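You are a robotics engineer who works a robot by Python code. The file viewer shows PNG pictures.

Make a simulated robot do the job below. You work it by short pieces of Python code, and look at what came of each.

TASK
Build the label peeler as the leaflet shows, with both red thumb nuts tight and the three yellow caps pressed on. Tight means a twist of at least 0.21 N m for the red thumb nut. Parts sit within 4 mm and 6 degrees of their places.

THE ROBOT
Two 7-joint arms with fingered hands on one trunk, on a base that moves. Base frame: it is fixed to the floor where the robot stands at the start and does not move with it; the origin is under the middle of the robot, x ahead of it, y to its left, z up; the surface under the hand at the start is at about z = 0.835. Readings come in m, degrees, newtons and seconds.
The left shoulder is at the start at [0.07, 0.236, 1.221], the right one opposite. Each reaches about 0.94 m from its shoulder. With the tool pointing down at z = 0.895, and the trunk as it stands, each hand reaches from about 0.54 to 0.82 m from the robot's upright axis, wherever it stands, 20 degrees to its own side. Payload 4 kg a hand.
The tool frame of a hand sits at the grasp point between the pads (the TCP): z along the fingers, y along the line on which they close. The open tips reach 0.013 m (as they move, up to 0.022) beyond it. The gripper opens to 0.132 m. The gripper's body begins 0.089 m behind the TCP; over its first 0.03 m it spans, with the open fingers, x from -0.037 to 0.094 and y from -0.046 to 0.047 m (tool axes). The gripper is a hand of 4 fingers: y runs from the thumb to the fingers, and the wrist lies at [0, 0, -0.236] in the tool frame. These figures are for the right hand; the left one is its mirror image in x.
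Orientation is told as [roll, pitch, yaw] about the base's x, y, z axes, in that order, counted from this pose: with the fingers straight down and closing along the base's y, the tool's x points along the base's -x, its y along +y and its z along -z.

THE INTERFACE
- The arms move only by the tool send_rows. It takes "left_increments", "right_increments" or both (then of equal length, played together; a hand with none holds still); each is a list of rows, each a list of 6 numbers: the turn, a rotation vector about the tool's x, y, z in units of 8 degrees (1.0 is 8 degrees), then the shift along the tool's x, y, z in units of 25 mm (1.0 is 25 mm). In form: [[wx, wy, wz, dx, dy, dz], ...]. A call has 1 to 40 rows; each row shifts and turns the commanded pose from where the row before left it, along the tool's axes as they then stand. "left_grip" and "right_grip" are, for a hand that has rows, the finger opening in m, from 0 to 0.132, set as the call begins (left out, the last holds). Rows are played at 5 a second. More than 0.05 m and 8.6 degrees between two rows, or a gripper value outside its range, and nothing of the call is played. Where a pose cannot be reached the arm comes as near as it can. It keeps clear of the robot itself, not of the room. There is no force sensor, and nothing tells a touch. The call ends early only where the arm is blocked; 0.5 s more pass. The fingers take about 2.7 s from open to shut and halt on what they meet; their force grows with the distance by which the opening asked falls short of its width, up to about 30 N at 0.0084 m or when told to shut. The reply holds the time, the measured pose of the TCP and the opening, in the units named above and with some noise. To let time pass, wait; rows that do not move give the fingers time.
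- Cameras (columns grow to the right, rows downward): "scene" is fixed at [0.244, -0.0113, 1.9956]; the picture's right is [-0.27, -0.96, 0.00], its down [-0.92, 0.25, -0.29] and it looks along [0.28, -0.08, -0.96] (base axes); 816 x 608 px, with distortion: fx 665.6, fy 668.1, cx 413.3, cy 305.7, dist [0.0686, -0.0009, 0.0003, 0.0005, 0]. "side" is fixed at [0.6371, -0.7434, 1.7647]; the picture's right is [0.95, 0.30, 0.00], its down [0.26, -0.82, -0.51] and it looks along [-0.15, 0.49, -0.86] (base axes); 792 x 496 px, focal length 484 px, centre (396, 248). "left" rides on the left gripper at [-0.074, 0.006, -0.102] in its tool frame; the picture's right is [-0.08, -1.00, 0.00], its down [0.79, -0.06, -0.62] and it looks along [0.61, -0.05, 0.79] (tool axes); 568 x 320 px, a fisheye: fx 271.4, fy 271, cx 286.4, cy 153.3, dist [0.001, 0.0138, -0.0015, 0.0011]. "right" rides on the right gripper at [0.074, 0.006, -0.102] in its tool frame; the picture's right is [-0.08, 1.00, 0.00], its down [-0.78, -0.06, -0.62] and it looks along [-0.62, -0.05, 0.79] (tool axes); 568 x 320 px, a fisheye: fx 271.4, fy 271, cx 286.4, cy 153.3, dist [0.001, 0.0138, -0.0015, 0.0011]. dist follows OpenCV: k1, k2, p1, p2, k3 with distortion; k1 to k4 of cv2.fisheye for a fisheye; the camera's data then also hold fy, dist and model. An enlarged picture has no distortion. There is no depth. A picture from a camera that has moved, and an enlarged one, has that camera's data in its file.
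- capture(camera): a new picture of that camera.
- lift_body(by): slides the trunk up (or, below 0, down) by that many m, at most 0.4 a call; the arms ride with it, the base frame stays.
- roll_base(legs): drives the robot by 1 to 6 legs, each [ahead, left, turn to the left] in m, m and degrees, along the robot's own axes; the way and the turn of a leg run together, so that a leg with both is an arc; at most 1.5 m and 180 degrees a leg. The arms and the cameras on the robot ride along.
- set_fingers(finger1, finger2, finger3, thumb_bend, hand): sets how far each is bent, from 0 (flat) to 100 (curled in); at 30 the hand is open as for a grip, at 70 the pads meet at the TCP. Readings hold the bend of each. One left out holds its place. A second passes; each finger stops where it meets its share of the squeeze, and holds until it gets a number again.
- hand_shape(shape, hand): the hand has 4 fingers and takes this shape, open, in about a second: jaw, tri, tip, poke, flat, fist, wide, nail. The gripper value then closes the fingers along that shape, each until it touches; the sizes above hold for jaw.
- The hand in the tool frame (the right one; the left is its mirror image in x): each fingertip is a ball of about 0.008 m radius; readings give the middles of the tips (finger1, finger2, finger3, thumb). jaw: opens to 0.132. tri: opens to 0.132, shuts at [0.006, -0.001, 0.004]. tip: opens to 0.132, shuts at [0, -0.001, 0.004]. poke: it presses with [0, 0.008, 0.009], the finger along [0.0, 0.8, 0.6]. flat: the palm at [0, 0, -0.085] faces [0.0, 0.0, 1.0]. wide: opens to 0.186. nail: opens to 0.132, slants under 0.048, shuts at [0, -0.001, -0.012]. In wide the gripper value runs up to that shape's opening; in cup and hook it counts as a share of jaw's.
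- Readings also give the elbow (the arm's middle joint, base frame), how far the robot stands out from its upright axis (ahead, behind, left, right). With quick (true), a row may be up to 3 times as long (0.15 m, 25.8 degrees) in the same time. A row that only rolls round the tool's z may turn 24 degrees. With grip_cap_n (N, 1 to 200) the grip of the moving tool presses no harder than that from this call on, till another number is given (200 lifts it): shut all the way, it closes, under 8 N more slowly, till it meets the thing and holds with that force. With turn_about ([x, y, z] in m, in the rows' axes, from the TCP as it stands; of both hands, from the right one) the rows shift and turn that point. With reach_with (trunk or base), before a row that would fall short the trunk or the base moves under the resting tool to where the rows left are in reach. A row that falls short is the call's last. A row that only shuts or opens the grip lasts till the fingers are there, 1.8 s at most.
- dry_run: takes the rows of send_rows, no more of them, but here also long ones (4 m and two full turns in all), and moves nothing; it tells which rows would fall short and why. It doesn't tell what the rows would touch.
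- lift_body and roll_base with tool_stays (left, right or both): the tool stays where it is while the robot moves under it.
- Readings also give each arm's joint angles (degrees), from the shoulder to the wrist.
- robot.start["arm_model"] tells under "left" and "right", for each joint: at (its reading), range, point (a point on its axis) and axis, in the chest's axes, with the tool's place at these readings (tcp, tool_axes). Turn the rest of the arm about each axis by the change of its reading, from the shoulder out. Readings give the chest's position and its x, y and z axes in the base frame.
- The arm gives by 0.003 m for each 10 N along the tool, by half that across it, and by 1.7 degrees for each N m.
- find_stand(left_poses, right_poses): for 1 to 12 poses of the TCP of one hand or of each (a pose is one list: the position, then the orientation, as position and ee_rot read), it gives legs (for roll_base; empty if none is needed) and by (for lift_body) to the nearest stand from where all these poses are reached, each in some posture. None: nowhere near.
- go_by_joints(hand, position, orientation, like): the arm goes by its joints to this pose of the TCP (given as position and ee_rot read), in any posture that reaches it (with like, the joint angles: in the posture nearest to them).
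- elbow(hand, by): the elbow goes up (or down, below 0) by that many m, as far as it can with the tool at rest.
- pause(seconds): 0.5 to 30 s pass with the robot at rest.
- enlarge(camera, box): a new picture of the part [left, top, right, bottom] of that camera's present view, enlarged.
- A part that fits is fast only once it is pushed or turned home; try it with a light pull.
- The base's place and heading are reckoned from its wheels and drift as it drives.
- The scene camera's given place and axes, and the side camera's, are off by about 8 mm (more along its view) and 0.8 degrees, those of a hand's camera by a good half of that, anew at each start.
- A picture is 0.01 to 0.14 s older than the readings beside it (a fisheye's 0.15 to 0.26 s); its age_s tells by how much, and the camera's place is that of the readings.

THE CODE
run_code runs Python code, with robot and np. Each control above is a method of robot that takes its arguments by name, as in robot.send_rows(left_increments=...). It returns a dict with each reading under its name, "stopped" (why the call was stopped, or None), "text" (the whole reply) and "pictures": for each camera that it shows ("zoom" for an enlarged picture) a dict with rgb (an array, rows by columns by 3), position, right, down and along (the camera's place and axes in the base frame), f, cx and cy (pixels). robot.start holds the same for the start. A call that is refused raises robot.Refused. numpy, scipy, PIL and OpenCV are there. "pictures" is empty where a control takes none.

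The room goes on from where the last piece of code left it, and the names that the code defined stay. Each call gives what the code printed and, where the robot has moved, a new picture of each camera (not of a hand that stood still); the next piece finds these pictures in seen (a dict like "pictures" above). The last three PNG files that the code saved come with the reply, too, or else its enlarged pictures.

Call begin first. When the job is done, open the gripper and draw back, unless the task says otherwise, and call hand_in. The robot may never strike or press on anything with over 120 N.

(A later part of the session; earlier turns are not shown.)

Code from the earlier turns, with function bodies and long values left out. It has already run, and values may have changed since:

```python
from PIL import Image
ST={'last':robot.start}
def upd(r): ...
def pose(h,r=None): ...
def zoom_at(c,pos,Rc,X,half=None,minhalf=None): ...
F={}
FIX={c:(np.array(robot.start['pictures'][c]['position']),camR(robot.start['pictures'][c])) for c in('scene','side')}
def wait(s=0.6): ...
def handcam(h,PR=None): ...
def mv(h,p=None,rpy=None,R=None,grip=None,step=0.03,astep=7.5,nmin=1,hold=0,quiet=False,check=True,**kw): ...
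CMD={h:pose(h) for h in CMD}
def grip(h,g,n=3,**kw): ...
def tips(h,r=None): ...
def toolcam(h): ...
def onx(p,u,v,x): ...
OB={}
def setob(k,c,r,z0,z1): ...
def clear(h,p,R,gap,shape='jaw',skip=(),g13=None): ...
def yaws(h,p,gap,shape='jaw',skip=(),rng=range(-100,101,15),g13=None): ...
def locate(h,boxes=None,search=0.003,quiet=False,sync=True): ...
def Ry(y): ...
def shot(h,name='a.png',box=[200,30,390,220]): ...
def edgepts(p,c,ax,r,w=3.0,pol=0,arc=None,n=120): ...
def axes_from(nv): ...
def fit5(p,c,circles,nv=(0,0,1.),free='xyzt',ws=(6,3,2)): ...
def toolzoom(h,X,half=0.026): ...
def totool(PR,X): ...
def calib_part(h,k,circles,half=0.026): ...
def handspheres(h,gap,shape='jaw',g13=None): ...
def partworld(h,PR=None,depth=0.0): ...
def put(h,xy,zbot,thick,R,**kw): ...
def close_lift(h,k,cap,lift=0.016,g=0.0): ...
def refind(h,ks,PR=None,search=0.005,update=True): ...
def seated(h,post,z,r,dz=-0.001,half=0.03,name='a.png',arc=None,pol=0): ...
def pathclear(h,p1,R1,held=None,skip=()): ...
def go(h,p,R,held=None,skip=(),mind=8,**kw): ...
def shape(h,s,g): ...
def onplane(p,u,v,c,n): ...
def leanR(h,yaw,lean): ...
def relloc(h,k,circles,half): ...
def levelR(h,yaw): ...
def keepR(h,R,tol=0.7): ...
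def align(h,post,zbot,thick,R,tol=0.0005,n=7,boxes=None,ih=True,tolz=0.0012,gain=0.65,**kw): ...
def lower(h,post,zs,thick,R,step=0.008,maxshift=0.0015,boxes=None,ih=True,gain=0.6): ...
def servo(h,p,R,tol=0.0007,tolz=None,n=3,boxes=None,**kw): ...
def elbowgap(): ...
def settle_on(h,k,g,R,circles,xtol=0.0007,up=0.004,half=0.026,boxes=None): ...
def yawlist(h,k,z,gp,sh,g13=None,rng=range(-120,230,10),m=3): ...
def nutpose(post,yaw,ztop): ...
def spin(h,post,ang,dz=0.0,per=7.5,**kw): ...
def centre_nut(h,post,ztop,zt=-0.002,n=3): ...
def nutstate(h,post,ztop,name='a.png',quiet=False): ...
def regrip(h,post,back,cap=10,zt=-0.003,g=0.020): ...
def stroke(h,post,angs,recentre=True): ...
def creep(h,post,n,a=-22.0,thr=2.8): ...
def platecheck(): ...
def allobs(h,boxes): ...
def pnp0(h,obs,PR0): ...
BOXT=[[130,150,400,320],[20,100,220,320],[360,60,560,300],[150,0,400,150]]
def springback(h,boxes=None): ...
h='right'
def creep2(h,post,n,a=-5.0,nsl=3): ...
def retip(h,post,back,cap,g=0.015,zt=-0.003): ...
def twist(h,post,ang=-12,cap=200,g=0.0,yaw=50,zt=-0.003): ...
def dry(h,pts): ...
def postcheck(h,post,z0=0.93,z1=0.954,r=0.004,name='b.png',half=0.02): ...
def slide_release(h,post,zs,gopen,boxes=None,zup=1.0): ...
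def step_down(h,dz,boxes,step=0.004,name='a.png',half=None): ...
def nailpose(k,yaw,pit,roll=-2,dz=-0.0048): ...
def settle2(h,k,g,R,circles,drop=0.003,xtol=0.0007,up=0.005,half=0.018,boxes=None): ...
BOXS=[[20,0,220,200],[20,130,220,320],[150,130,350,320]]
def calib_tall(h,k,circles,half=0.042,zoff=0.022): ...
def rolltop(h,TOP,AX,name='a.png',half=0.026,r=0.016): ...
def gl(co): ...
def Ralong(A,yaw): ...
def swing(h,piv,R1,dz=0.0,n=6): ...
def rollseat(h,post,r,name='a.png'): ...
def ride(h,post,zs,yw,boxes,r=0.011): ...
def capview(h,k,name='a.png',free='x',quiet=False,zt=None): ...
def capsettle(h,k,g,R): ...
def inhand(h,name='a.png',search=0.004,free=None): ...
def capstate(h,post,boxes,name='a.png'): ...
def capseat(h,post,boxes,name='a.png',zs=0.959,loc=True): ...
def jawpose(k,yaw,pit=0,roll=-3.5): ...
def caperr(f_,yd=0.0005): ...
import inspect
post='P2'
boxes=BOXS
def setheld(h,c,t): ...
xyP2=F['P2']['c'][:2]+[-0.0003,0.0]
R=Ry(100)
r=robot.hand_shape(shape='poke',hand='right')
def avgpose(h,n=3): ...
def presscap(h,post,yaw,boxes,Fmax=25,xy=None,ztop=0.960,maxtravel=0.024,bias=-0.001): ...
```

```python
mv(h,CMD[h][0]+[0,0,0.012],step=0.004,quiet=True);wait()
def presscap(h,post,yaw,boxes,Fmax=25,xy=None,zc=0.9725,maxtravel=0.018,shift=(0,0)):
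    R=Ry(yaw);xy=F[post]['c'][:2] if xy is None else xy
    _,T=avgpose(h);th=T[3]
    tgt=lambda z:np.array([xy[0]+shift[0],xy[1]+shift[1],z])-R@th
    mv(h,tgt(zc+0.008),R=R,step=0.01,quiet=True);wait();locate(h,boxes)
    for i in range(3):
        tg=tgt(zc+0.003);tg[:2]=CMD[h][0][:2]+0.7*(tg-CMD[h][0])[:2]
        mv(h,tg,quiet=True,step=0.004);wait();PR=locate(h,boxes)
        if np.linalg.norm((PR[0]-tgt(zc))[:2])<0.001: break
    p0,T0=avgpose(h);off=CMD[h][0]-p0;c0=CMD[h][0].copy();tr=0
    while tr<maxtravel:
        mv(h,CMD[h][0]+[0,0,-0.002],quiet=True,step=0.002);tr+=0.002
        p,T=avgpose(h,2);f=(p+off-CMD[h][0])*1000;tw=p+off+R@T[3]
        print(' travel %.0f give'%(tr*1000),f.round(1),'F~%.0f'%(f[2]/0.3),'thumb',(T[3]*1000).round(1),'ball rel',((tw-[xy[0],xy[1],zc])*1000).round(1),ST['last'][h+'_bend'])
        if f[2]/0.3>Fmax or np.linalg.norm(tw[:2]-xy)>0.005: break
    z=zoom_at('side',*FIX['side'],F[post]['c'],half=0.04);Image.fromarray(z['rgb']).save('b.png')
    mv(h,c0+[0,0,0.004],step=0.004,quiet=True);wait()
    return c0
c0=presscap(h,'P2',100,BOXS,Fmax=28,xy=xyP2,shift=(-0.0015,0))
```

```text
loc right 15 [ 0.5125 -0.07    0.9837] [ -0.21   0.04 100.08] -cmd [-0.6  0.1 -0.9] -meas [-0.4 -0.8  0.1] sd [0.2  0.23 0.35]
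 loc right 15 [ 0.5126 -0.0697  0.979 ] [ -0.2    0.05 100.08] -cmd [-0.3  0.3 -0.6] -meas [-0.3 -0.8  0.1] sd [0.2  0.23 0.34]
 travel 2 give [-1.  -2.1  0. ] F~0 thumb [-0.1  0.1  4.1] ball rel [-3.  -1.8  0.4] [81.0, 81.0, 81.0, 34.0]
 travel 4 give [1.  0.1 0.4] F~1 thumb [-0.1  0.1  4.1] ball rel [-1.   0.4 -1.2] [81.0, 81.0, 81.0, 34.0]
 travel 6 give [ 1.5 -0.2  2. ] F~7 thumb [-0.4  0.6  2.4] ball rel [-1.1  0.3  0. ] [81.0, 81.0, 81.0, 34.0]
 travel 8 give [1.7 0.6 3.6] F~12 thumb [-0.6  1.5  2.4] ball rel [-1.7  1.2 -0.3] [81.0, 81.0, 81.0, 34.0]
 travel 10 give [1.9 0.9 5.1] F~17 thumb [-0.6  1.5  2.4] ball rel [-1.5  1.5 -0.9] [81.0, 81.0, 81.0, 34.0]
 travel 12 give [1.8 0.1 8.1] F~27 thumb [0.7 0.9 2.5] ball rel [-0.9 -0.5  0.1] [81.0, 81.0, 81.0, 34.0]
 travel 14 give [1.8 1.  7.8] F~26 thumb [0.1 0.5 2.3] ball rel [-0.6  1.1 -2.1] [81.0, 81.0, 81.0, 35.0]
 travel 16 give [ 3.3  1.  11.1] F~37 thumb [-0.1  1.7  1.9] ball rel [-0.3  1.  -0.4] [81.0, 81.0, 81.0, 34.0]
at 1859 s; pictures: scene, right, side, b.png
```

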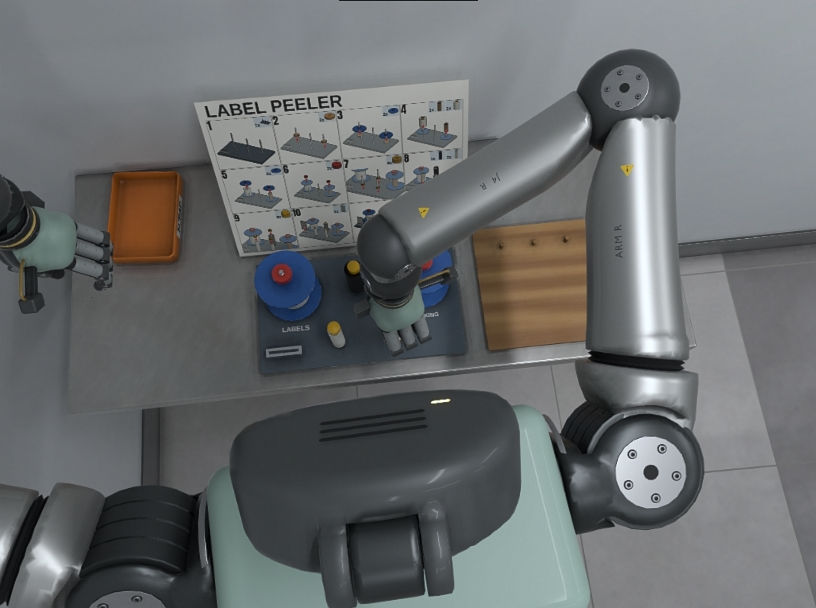

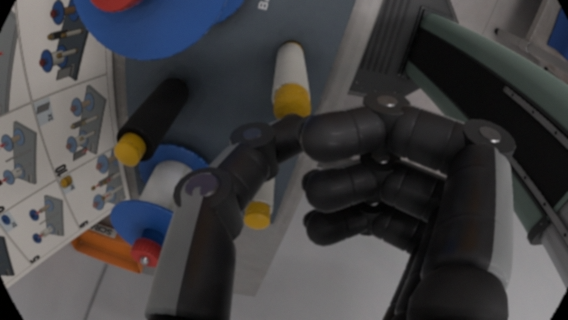

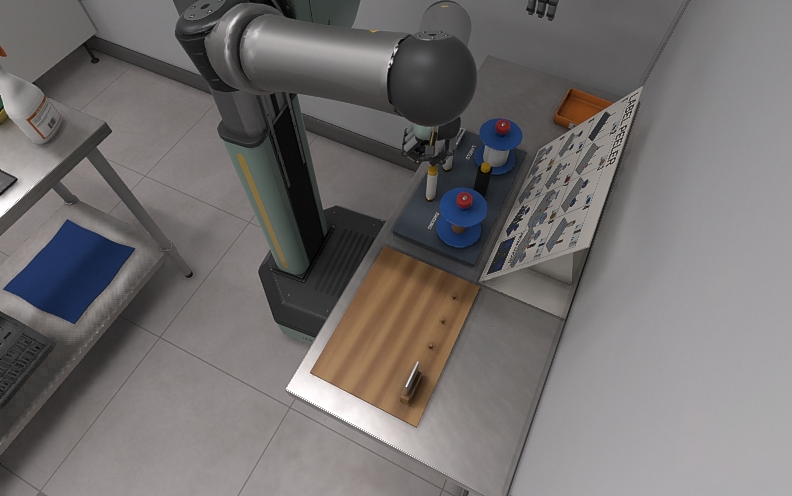

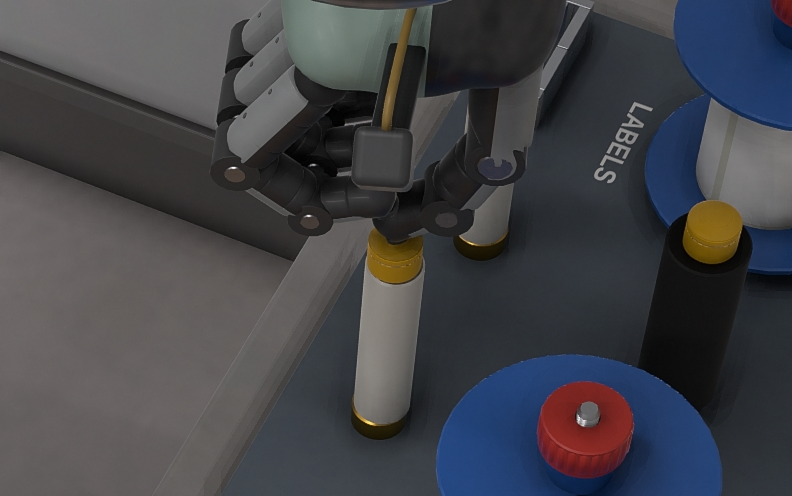

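```python
mv(h,[*F['P2']['c'][:2],1.0],step=0.01,quiet=True);wait()
capseat(h,'P2',BOXS,'c.png',zs=0.958)
R=Ry(80);p=np.array([*F['P1']['c'][:2],1.0])
print(dry(h,[(p,R),(p-[0,0,0.04],R)]))
mv(h,p,R=R,step=0.02,quiet=True);wait();CMD[h]=pose(h);print(ST['last'][h+'_joint angles'],ST['last'][h+'_elbow'])
capseat(h,'P1',BOXS,'a.png',zs=0.958)
```

```text
inhand capP2 [ 0.69  0.39 41.52] tilt [-0.02  0.16] inl 0.64 moved [ 0.6   0.27 -1.26]
  cap P2 bottom z by size 0.9473, on the axis 0.9460 side [-0.25 -0.04]
every row is in reach
[105.9, 1.7, -106.1, 114.8, -69.4, 8.1, 28.5] [0.5573, -0.238, 1.4078]
 inhand capP1 [ 0.13  0.71 43.48] tilt [-0.13 -0.28] inl 0.73 moved [ 0.65  0.07 -0.51]
  cap P1 bottom z by size 0.9465, on the axis 0.9452 side [-0.06  0.01]
at 1862 s; pictures: scene, right, side, c.png, a.png
```

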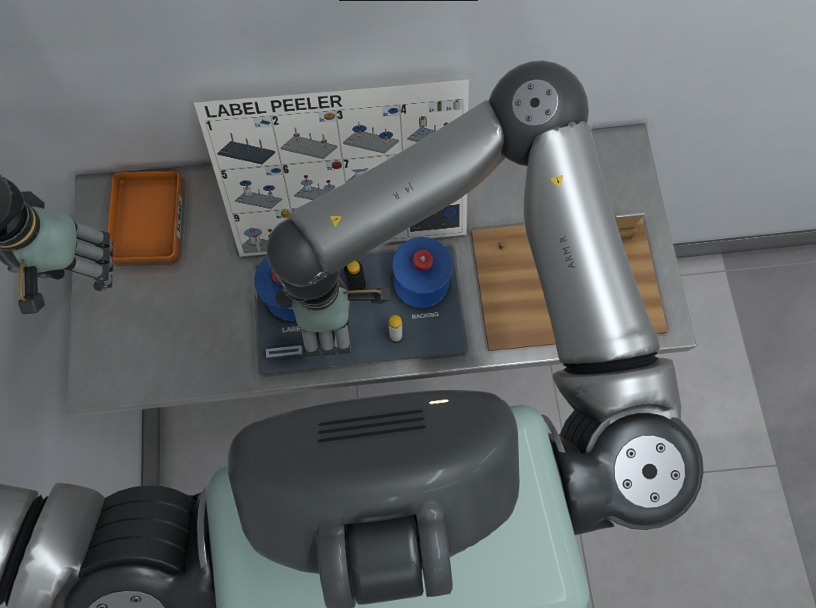

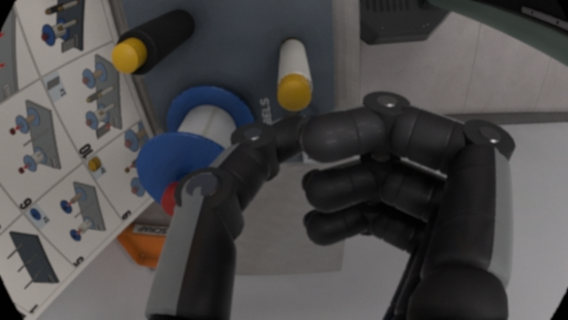

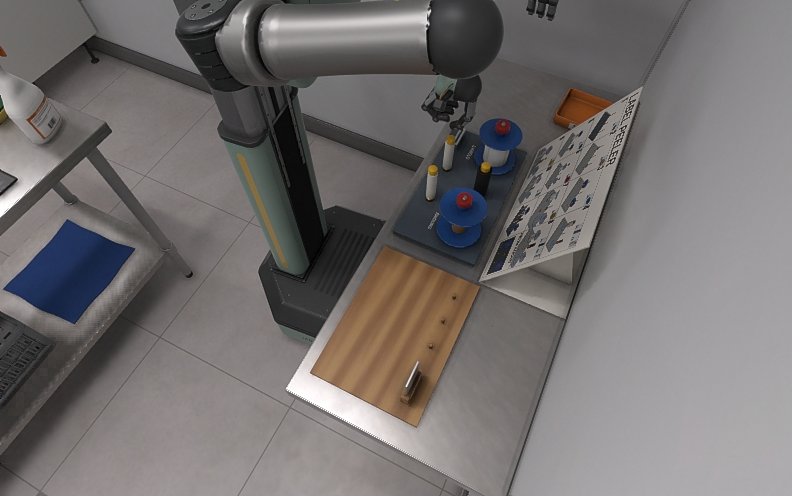

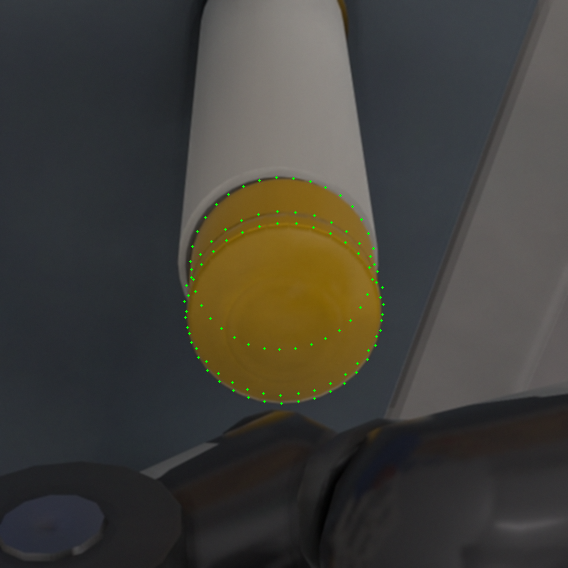

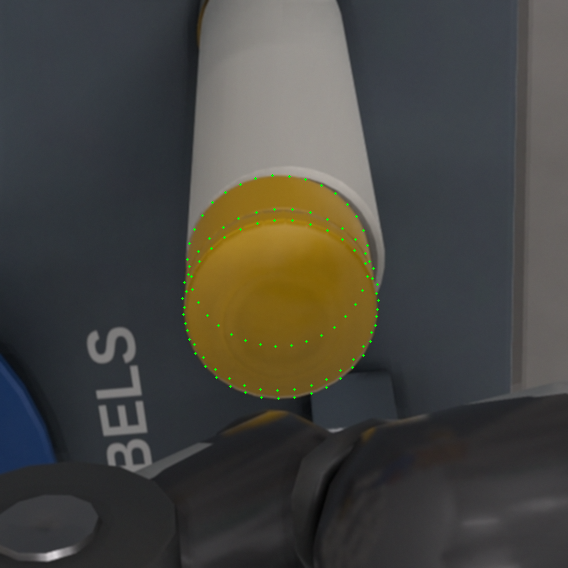

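```python
c0=presscap(h,'P1',80,BOXS,Fmax=28,shift=(-0.001,0))
mv(h,p,step=0.01,quiet=True);wait();capseat(h,'P1',BOXS,'a.png',zs=0.958)
```

```text
loc right 16 [0.5287 0.0284 0.9823] [-0.07  0.08 79.92] -cmd [-0.7 -0.2 -1.8] -meas [-0.3 -2.9  1.1] sd [0.11 0.29 0.31]
 loc right 15 [0.5295 0.0284 0.9787] [-0.05  0.07 79.94] -cmd [ 0.2 -0.2 -0.4] -meas [ 0.6 -1.   0.2] sd [0.11 0.3  0.31]
 travel 2 give [ 2.   1.4 -0.8] F~-3 thumb [-0.1 -0.3  3.6] ball rel [ 1.1  1.1 -0.2] [81.0, 81.0, 81.0, 34.0]
 travel 4 give [ 3.  -0.5 -0.1] F~-0 thumb [-0.2  0.9  2.7] ball rel [ 0.8 -0.5 -0.6] [81.0, 81.0, 81.0, 34.0]
 travel 6 give [2.3 0.1 2. ] F~7 thumb [-0.2  1.2  3.8] ball rel [-0.   0.2 -1.5] [81.0, 81.0, 81.0, 34.0]
 travel 8 give [3.2 1.2 4.8] F~16 thumb [0.4 1.2 3. ] ball rel [0.7 0.7 0.1] [81.0, 81.0, 81.0, 34.0]
 travel 10 give [3.3 1.2 6.8] F~23 thumb [0.4 1.2 3. ] ball rel [0.8 0.7 0. ] [81.0, 81.0, 81.0, 34.0]
 travel 12 give [3.6 1.1 8.4] F~28 thumb [0.4 1.2 3. ] ball rel [ 1.1  0.6 -0.4] [81.0, 81.0, 81.0, 34.0]
 travel 14 give [3.9 0.6 9.3] F~31 thumb [-0.5  1.   2.4] ball rel [ 1.7  1.  -0.9] [81.0, 81.0, 81.0, 34.0]
 inhand capP1 [ 0.05  0.62 41.02] tilt [-0.03  0.09] inl 0.67 moved [ 0.25  0.26 -0.38]
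  cap P1 bottom z by size 0.9464, on the axis 0.9459 side [-0.24  0.05]
at 1882 s; pictures: scene, side, b.png, a.png
```

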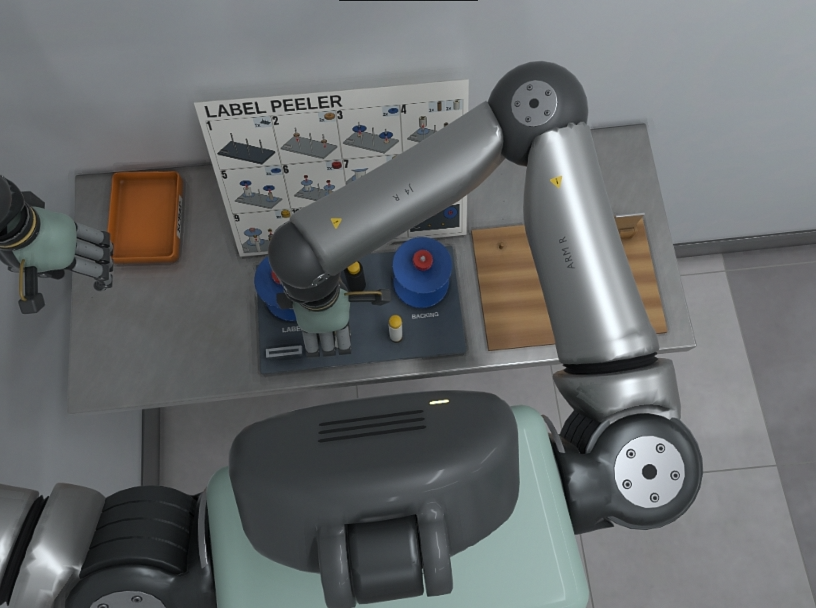

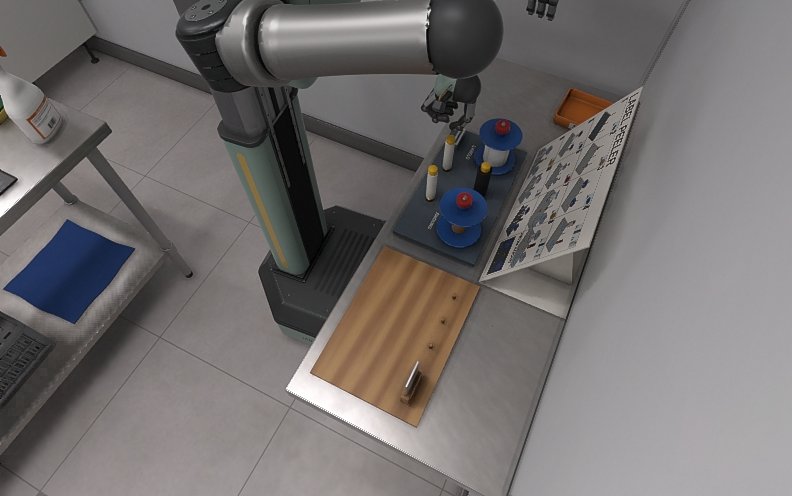

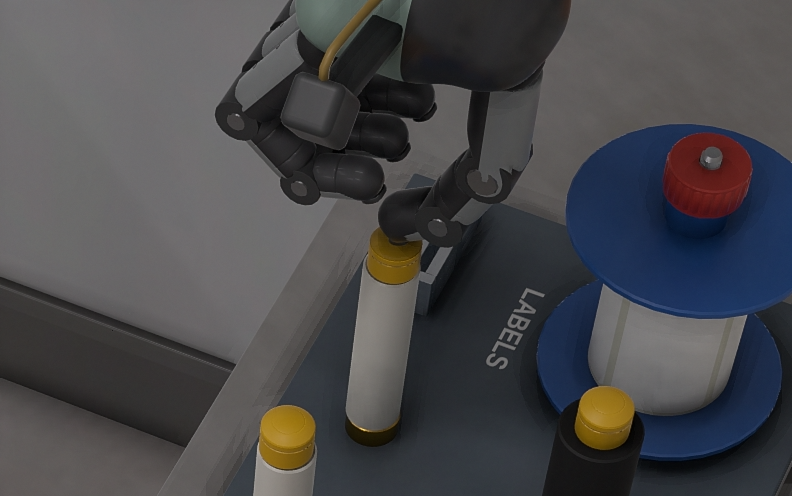

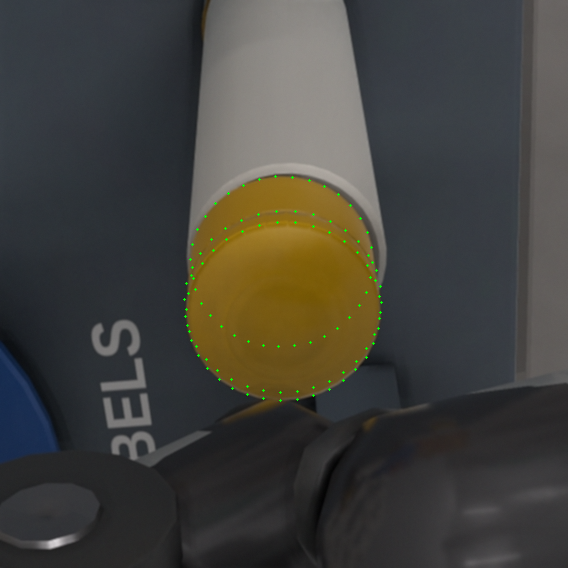

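```python
R=Ry(60);p=np.array([*F['PM']['c'][:2],1.0])
mv(h,CMD[h][0]+[0,0,0.015],quiet=True)
print(clear(h,p,R,0.0,'jaw',['PM','capPM','blk']),clear(h,p-[0,0,0.025],R,0.0,'jaw',['PM','capPM','blk']),dry(h,[(p+[0,0,0.015],R),(p-[0,0,0.04],R)]))
mv(h,p+[0,0,0.015],R=R,step=0.02,quiet=True);mv(h,p,quiet=True);wait();CMD[h]=pose(h);print(ST['last'][h+'_joint angles'],ST['last'][h+'_elbow'])
capseat(h,'PM',BOXT,'c.png',zs=0.958)
c0=presscap(h,'PM',60,BOXT,Fmax=28,shift=(-0.001,0))
mv(h,p,step=0.01,quiet=True);wait();capseat(h,'PM',BOXT,'a.png',zs=0.958)
```

```text
(np.float64(56.1), 'dL2') (np.float64(39.5), 'dL2') every row is in reach
[105.9, 10.1, -110.0, 104.7, -69.5, 10.7, 29.6] [0.5542, -0.2878, 1.4089]
 inhand capPM [ 1.37 -0.01 43.07] tilt [-0.02  0.08] inl 0.67 moved [ 0.39 -0.15 -0.36]
  cap PM bottom z by size 0.9464, on the axis 0.9456 side [ 0.14 -0.09]
 loc right 15 [ 0.621  -0.0263  0.9838] [-0.03  0.13 59.8 ] -cmd [-0.5 -0.8 -0.9] -meas [ 0.2 -1.   0.5] sd [0.09 0.13 0.19]
 loc right 15 [ 0.622  -0.0247  0.9801] [-0.03  0.12 59.8 ] -cmd [0.7 1.1 0.4] -meas [-0.1 -0.6  0.9] sd [0.09 0.13 0.19]
 loc right 15 [ 0.6219 -0.0252  0.9791] [-0.02  0.12 59.79] -cmd [ 0.2  0.1 -0.6] -meas [-0.7 -1.4  0.3] sd [0.09 0.13 0.18]
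 travel 2 give [ 0.5 -0.7 -0.1] F~-0 thumb [ 0.8 -1.1  4.2] ball rel [-0.1 -0.4  0.3] [81.0, 81.0, 81.0, 34.0]
 travel 4 give [ 0.4 -0.   0.7] F~2 thumb [-0.7 -0.2  3.4] ball rel [-0.2  2.  -0.1] [81.0, 81.0, 81.0, 34.0]
 travel 6 give [ 1.  -0.4  2.2] F~7 thumb [0.  1.2 1.5] ball rel [-1.2  1.7  1.3] [81.0, 81.0, 81.0, 34.0]
 travel 8 give [ 0.9 -0.2  4.1] F~14 thumb [0.  1.2 1.5] ball rel [-1.3  2.   1.2] [81.0, 81.0, 81.0, 34.0]
 travel 10 give [ 0.7 -0.1  5.9] F~20 thumb [0.  1.2 1.5] ball rel [-1.5  2.   1. ] [81.0, 81.0, 81.0, 34.0]
 travel 12 give [0.6 0.2 7.5] F~25 thumb [0.2 0.9 2.2] ball rel [-1.4  2.1 -0.1] [81.0, 81.0, 81.0, 34.0]
 travel 14 give [ 0.8 -1.3  8. ] F~27 thumb [0.  0.1 1.9] ball rel [-0.4  0.3 -1.3] [81.0, 81.0, 81.0, 35.0]
 travel 16 give [ 1.  -1.4  9.8] F~33 thumb [0.  0.1 1.9] ball rel [-0.2  0.2 -1.5] [81.0, 81.0, 81.0, 35.0]
 inhand capPM [ 0.35  0.23 41.3 ] tilt [-0.09  0.05] inl 0.68 moved [ 0.17  0.24 -0.58]
  cap PM bottom z by size 0.9466, on the axis 0.9462 side [-0.2   0.12]
at 1909 s; pictures: scene, right, side, c.png, b.png, a.png
```

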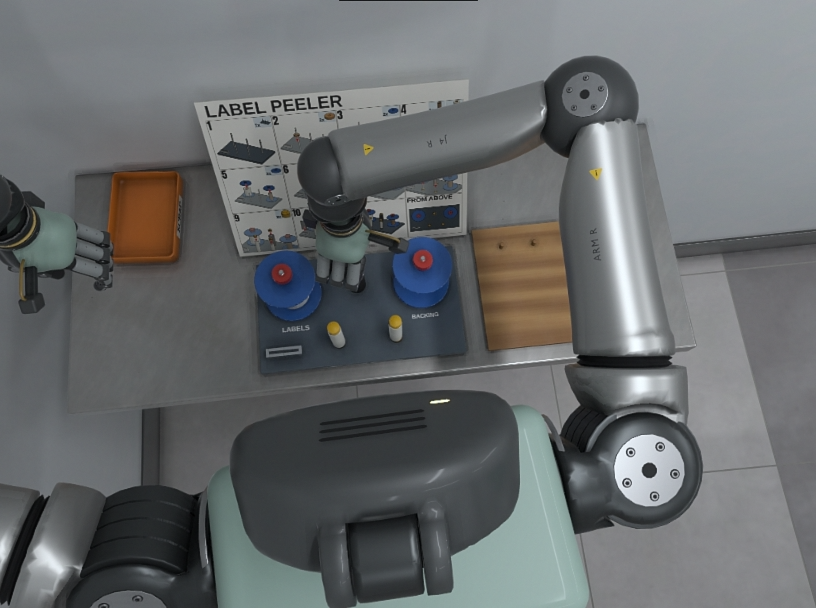

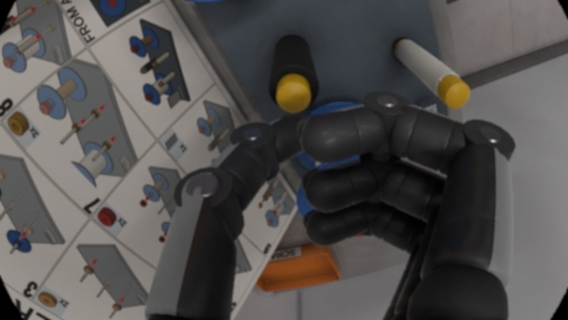

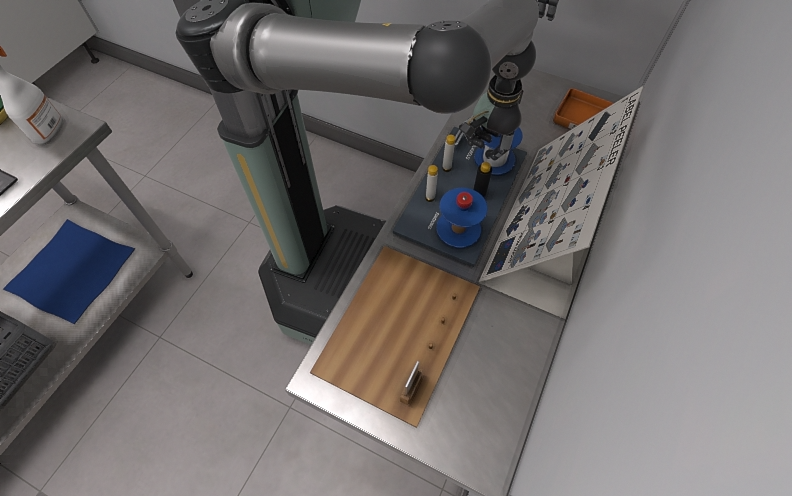

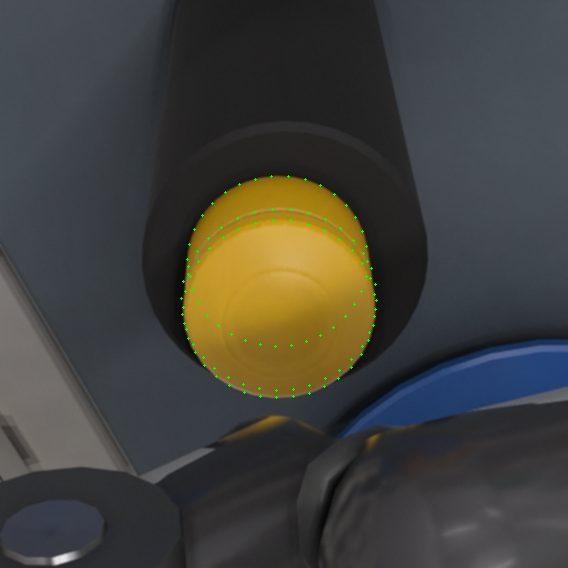

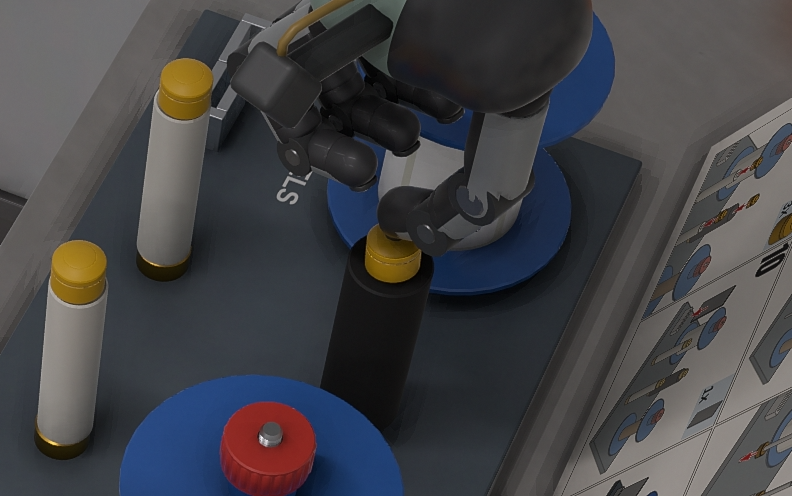

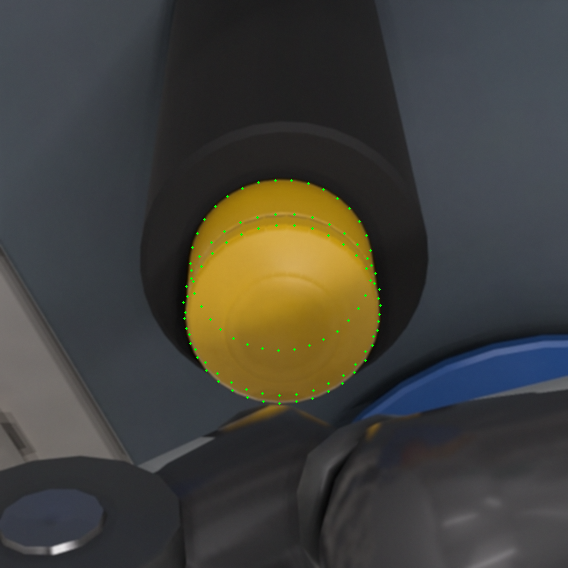

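```python
mv(h,p+[0,0,0.015],quiet=True);wait()
shape(h,'nail',0.032);tips(h)
def pulltest(h,post,yaw,boxes,skip):
    R=Ry(yaw);xy=F[post]['c'][:2];pin=np.array([0,-0.0012,0])
    tg=lambda z:np.array([xy[0],xy[1],z])-R@pin
    go(h,tg(1.01),R,step=0.02);print(clear(h,tg(0.944),R,0.032,'nail',skip))
    go(h,tg(0.965),R,skip=skip,step=0.012);locate(h,boxes,quiet=True)
    mv(h,tg(0.952),quiet=True,step=0.008);wait();locate(h,boxes,quiet=True)
    mv(h,tg(0.9445),quiet=True,step=0.005);wait();locate(h,boxes)
    z0=capseat(h,post,boxes,'c.png',zs=0.958,loc=False)
    grip(h,0.0,1,grip_cap_n=2);wait(1.5);tips(h);capseat(h,post,boxes,'b.png',zs=0.958)
    for i in range(2):
        mv(h,CMD[h][0]+[0,0,0.002],quiet=True,step=0.001);wait();z1=capseat(h,post,boxes,'a.png',zs=0.958);tips(h);print('   hand z',ST[h][0][2])
        if z1-z0>0.0012: print('CAP ROSE');break
pulltest(h,'PM',60,BOXT,['PM','capPM','blk'])
```

```text
nail gap 0.0322 bend [7.0, 65.0, 0.0, 50.0] [[22.9, 95.0, -5.6], [-0.2, 24.1, -11.4], [-22.8, 103.0, -12.8], [0.4, -26.0, -11.6]]
go right [0.622, -0.0257, 1.0113] [-0.1, 0.1, 59.8] gap 0.0322 q [106, 10, -109, 105, -70, 11, 30] elb [0.5532, -0.2887, 1.4127] clear (np.float64(42.8), 'capP1')
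(np.float64(3.0), 'capP1')
go right [0.6202, -0.0266, 0.9625] [0.2, -0.3, 59.9] gap 0.0322 q [101, 10, -112, 104, -67, 6, 29] elb [0.5605, -0.2892, 1.3815] clear (np.float64(10.8), 'capP1')
 loc right 12 [ 0.6217 -0.0257  0.9436] [ 0.16 -0.3  59.83] -cmd [-0.3  0.5 -0.9] -meas [-0.9 -1.1  0.6] sd [0.1  0.12 0.17]
 inhand capPM [  0.4   -1.49 -14.84] tilt [ 0.3  -0.16] inl 0.83 moved [ 0.19  0.2  -0.47]
  cap PM bottom z by size 0.9465, on the axis 0.9462 side [-0.16  0.1 ]
nail gap 0.0161 bend [9.0, 71.0, 5.0, 53.0] [[22.5, 95.5, -5.7], [0.0, 15.0, -11.0], [-22.6, 99.1, -9.7], [-0.3, -18.9, -12.6]]
 inhand capPM [  0.4   -1.57 -14.84] tilt [ 0.31 -0.12] inl 0.82 moved [ 0.22  0.19 -0.39]
  cap PM bottom z by size 0.9464, on the axis 0.9461 side [-0.15  0.1 ]
 inhand capPM [  0.07  -1.07 -13.22] tilt [ 0.31 -0.11] inl 0.83 moved [ 0.19  0.18 -0.33]
  cap PM bottom z by size 0.9463, on the axis 0.9461 side [-0.14  0.09]
nail gap 0.0159 bend [9.0, 71.0, 5.0, 53.0] [[22.5, 95.5, -5.7], [0.8, 15.9, -10.0], [-22.6, 99.1, -9.7], [-0.3, -18.9, -12.6]]
   hand z 0.9451174447419247
 inhand capPM [  0.76  -0.61 -10.49] tilt [ 0.29 -0.09] inl 0.82 moved [ 0.29  0.23 -0.6 ]
  cap PM bottom z by size 0.9466, on the axis 0.9462 side [-0.18  0.12]
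nail gap 0.016 bend [9.0, 71.0, 5.0, 53.0] [[22.5, 95.5, -5.7], [0.8, 15.9, -10.0], [-22.6, 99.1, -9.7], [-0.4, -19.0, -13.2]]
   hand z 0.9481107100979029
at 1926 s; pictures: scene, right, side, c.png, b.png, a.png
```

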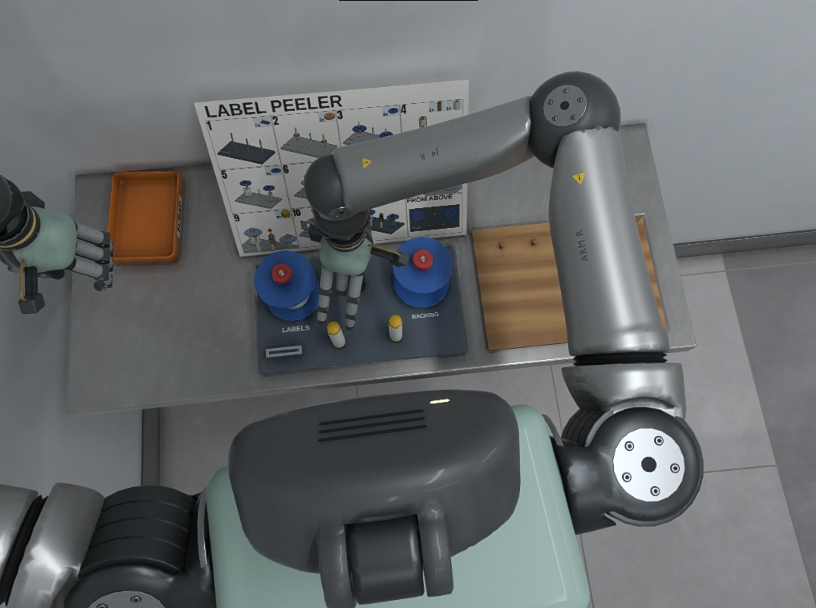

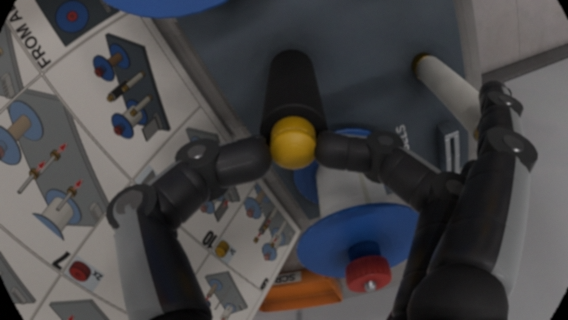

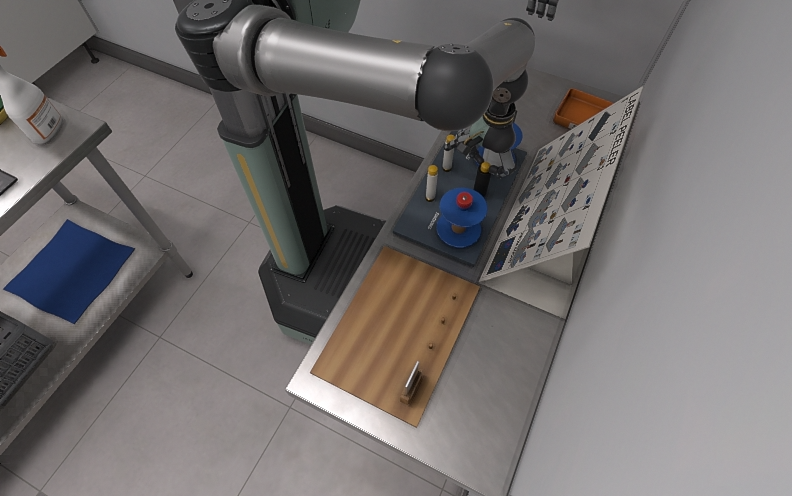

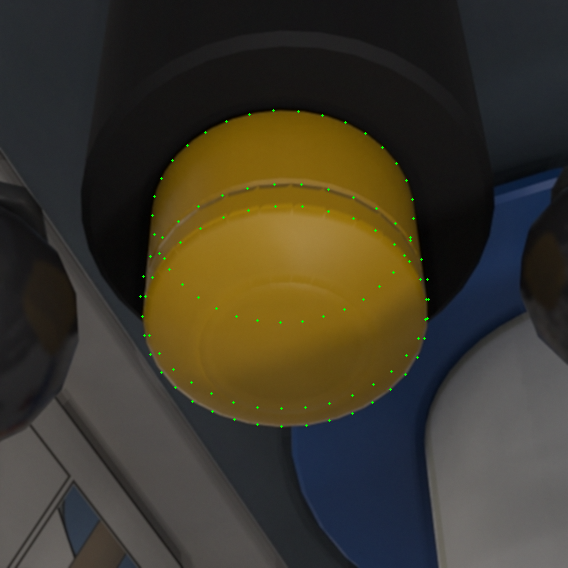

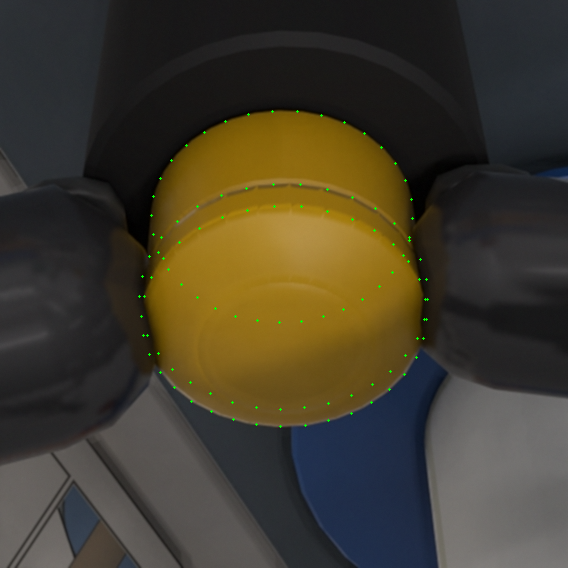

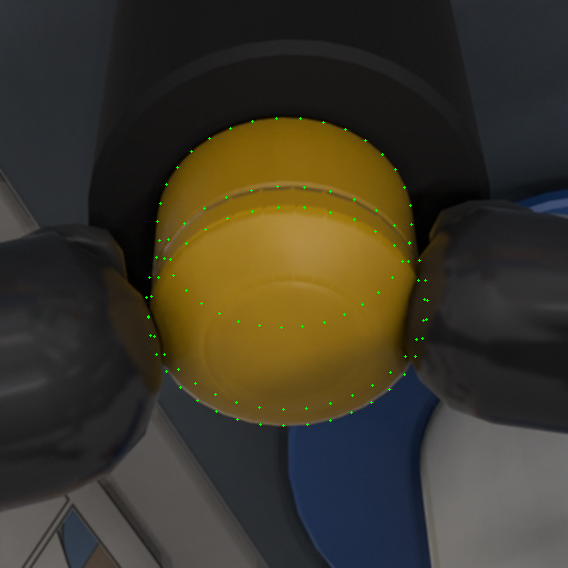

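```python
def release_up(h,z=1.01):
    grip(h,0.032,1);wait(0.5);mv(h,[*CMD[h][0][:2],z],step=0.012,quiet=True);wait()
release_up(h)
print(clear(h,np.array([*F['P1']['c'][:2],0.944]),Ry(80),0.032,'nail',['P1','capP1','whA']))
pulltest(h,'P1',80,BOXS,['P1','capP1','whA'])
release_up(h)
```

```text
(np.float64(31.7), 'dL2')
go right [0.5297, 0.0295, 1.0117] [0.1, 0.2, 80.1] gap 0.0317 q [107, 2, -105, 116, -70, 9, 29] elb [0.5575, -0.2371, 1.4194] clear (np.float64(38.5), 'capP1')
(np.float64(32.2), 'dL2')
go right [0.5281, 0.0286, 0.9624] [0.1, -0.2, 80.1] gap 0.0317 q [102, 1, -110, 114, -67, 3, 28] elb [0.5638, -0.2328, 1.3862] clear (np.float64(44.0), 'dL2')
 loc right 12 [0.5295 0.0288 0.9436] [ 0.09 -0.21 80.17] -cmd [-0.1 -0.1 -0.9] -meas [-1.4 -0.9 -0.2] sd [0.13 0.25 0.21]
 inhand capP1 [  0.    -0.97 -14.87] tilt [ 0.21 -0.09] inl 0.63 moved [ 0.18  0.24 -0.49]
  cap P1 bottom z by size 0.9465, on the axis 0.9463 side [-0.23  0.05]
nail gap 0.0168 bend [9.0, 71.0, 10.0, 53.0] [[22.7, 95.7, -6.0], [-0.3, 14.8, -10.1], [-23.3, 94.9, -6.1], [0.0, -20.4, -13.4]]
 inhand capP1 [ -0.01  -1.22 -14.9 ] tilt [ 0.21 -0.08] inl 0.61 moved [ 0.31  0.27 -0.65]
  cap P1 bottom z by size 0.9467, on the axis 0.9463 side [-0.25  0.05]
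 inhand capP1 [  0.35  -1.18 -12.36] tilt [ 0.22 -0.03] inl 0.63 moved [ 0.28  0.32 -0.48]
  cap P1 bottom z by size 0.9465, on the axis 0.9461 side [-0.3   0.07]
nail gap 0.0158 bend [9.0, 71.0, 10.0, 53.0] [[22.7, 95.7, -6.0], [-0.1, 16.4, -10.1], [-23.3, 94.9, -6.1], [0.0, -20.4, -13.4]]
   hand z 0.9461217257653232
 inhand capP1 [  0.63  -1.54 -10.35] tilt [ 0.23 -0.06] inl 0.66 moved [ 0.45  0.29 -0.55]
  cap P1 bottom z by size 0.9466, on the axis 0.9460 side [-0.26  0.06]
nail gap 0.0161 bend [9.0, 71.0, 10.0, 53.0] [[22.7, 95.7, -6.0], [0.3, 15.0, -10.4], [-23.3, 94.9, -6.1], [0.0, -20.4, -13.4]]
   hand z 0.9482065844829415
at 1947 s; pictures: scene, right, side, c.png, b.png, a.png
```

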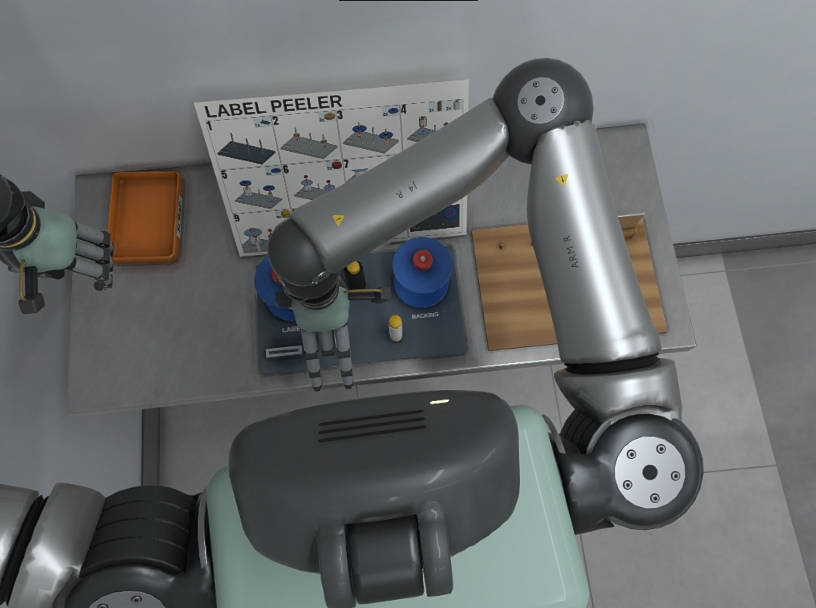

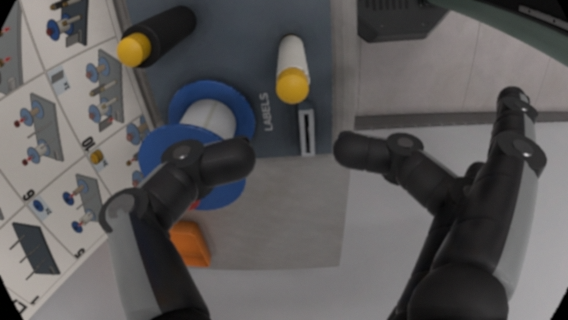

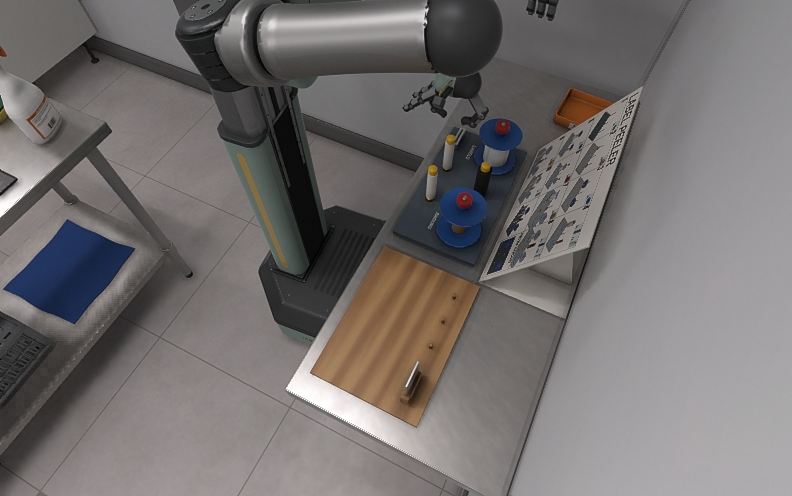

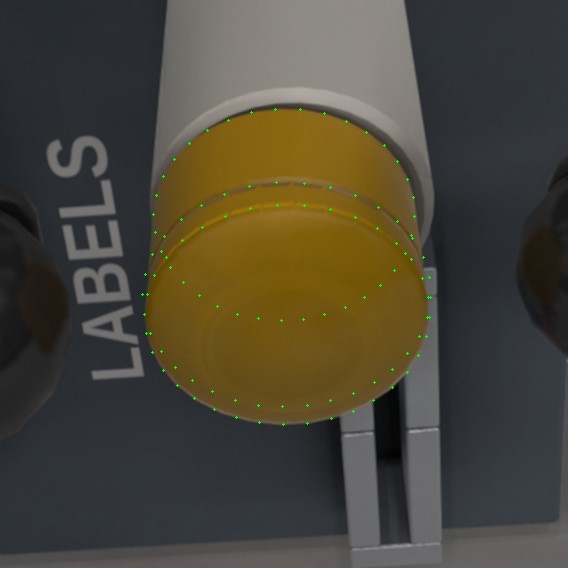

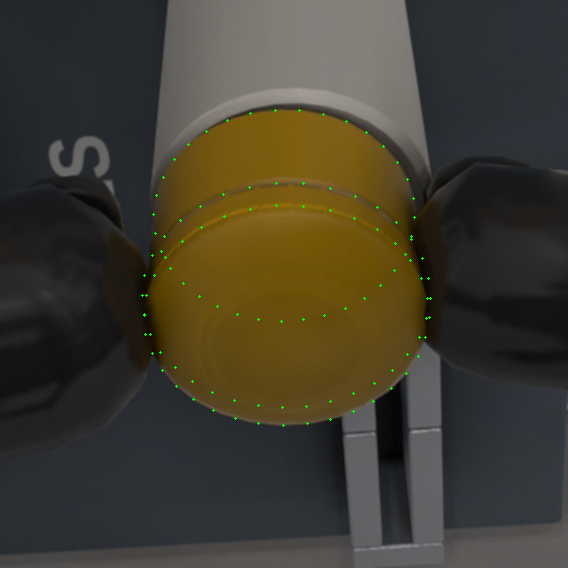

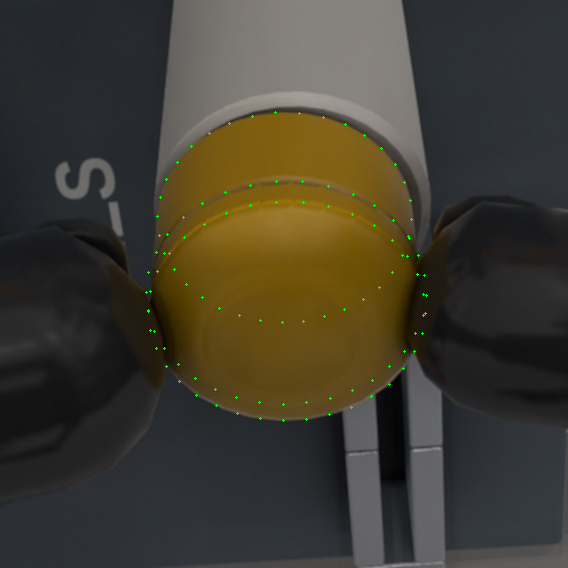

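```python
PR=locate(h,BOXS);pr=handcam(h,PR)
SV=[]
z=zoom_at(h,*pr,[0.535,0.12,0.87],half=0.04);SV.append(z);Image.fromarray(z['rgb']).save('d.png')
pulltest(h,'P2',100,BOXS,['P2','capP2','whB'])
release_up(h)
Image.fromarray(SV[0]['rgb']).save('c.png')
z=zoom_at('scene',*FIX['scene'],[0.535,0.12,0.87],half=0.045);Image.fromarray(z['rgb']).save('b.png')
```

```text
loc right 16 [0.5304 0.0293 1.0106] [ 0.13 -0.25 80.14] -cmd [1.5 0.1 0.6] -meas [-0.7 -0.7 -0.3] sd [0.13 0.29 0.29]
go right [0.5124, -0.0701, 1.0101] [-0.3, -0.1, 100.2] gap 0.0324 q [110, 18, -110, 131, -68, 5, 7] elb [0.5397, -0.3343, 1.4295] clear (np.float64(52.3), 'capP2')
(np.float64(29.3), 'dR2')
go right [0.5144, -0.069, 0.9649] [0.0, 0.0, 100.0] gap 0.0324 q [105, 16, -114, 128, -65, -1, 5] elb [0.5501, -0.3219, 1.3967] clear (np.float64(41.7), 'dR2')
 loc right 13 [ 0.5131 -0.0705  0.9443] [ -0.03   0.01 100.09] -cmd [-0.5 -0.3 -0.2] -meas [-0.  -1.1 -0.9] sd [0.22 0.22 0.19]
 inhand capP2 [  1.23  -1.82 -15.35] tilt [-0.01  0.03] inl 0.47 moved [ 1.48 -0.06 -1.66]
  cap P2 bottom z by size 0.9477, on the axis 0.9458 side [0.15 0.02]
nail gap 0.0173 bend [9.0, 71.0, 8.0, 52.0] [[22.1, 94.3, -5.8], [0.2, 14.4, -11.4], [-23.5, 95.8, -5.5], [0.1, -19.4, -11.8]]
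 inhand capP2 [  1.42  -2.01 -15.81] tilt [0.   0.05] inl 0.49 moved [ 1.56 -0.04 -1.77]
  cap P2 bottom z by size 0.9478, on the axis 0.9459 side [0.13 0.02]
 inhand capP2 [  1.58  -2.18 -13.8 ] tilt [0.02 0.04] inl 0.48 moved [ 1.53 -0.12 -1.64]
  cap P2 bottom z by size 0.9476, on the axis 0.9457 side [0.21 0.02]
nail gap 0.0159 bend [9.0, 71.0, 8.0, 53.0] [[22.1, 94.3, -5.8], [-0.2, 14.5, -10.2], [-23.5, 95.8, -5.5], [0.1, -19.4, -11.8]]
   hand z 0.9458400974170093
 inhand capP2 [  1.19  -1.52 -11.97] tilt [0.  0.1] inl 0.50 moved [ 1.5  -0.09 -1.64]
  cap P2 bottom z by size 0.9476, on the axis 0.9457 side [0.17 0.02]
nail gap 0.0159 bend [9.0, 71.0, 8.0, 53.0] [[22.1, 94.3, -5.8], [-0.2, 14.5, -10.2], [-23.5, 95.8, -5.5], [-0.1, -19.3, -12.2]]
   hand z 0.9476658701182004
at 1963 s; pictures: scene, right, side, a.png, c.png, b.png
```

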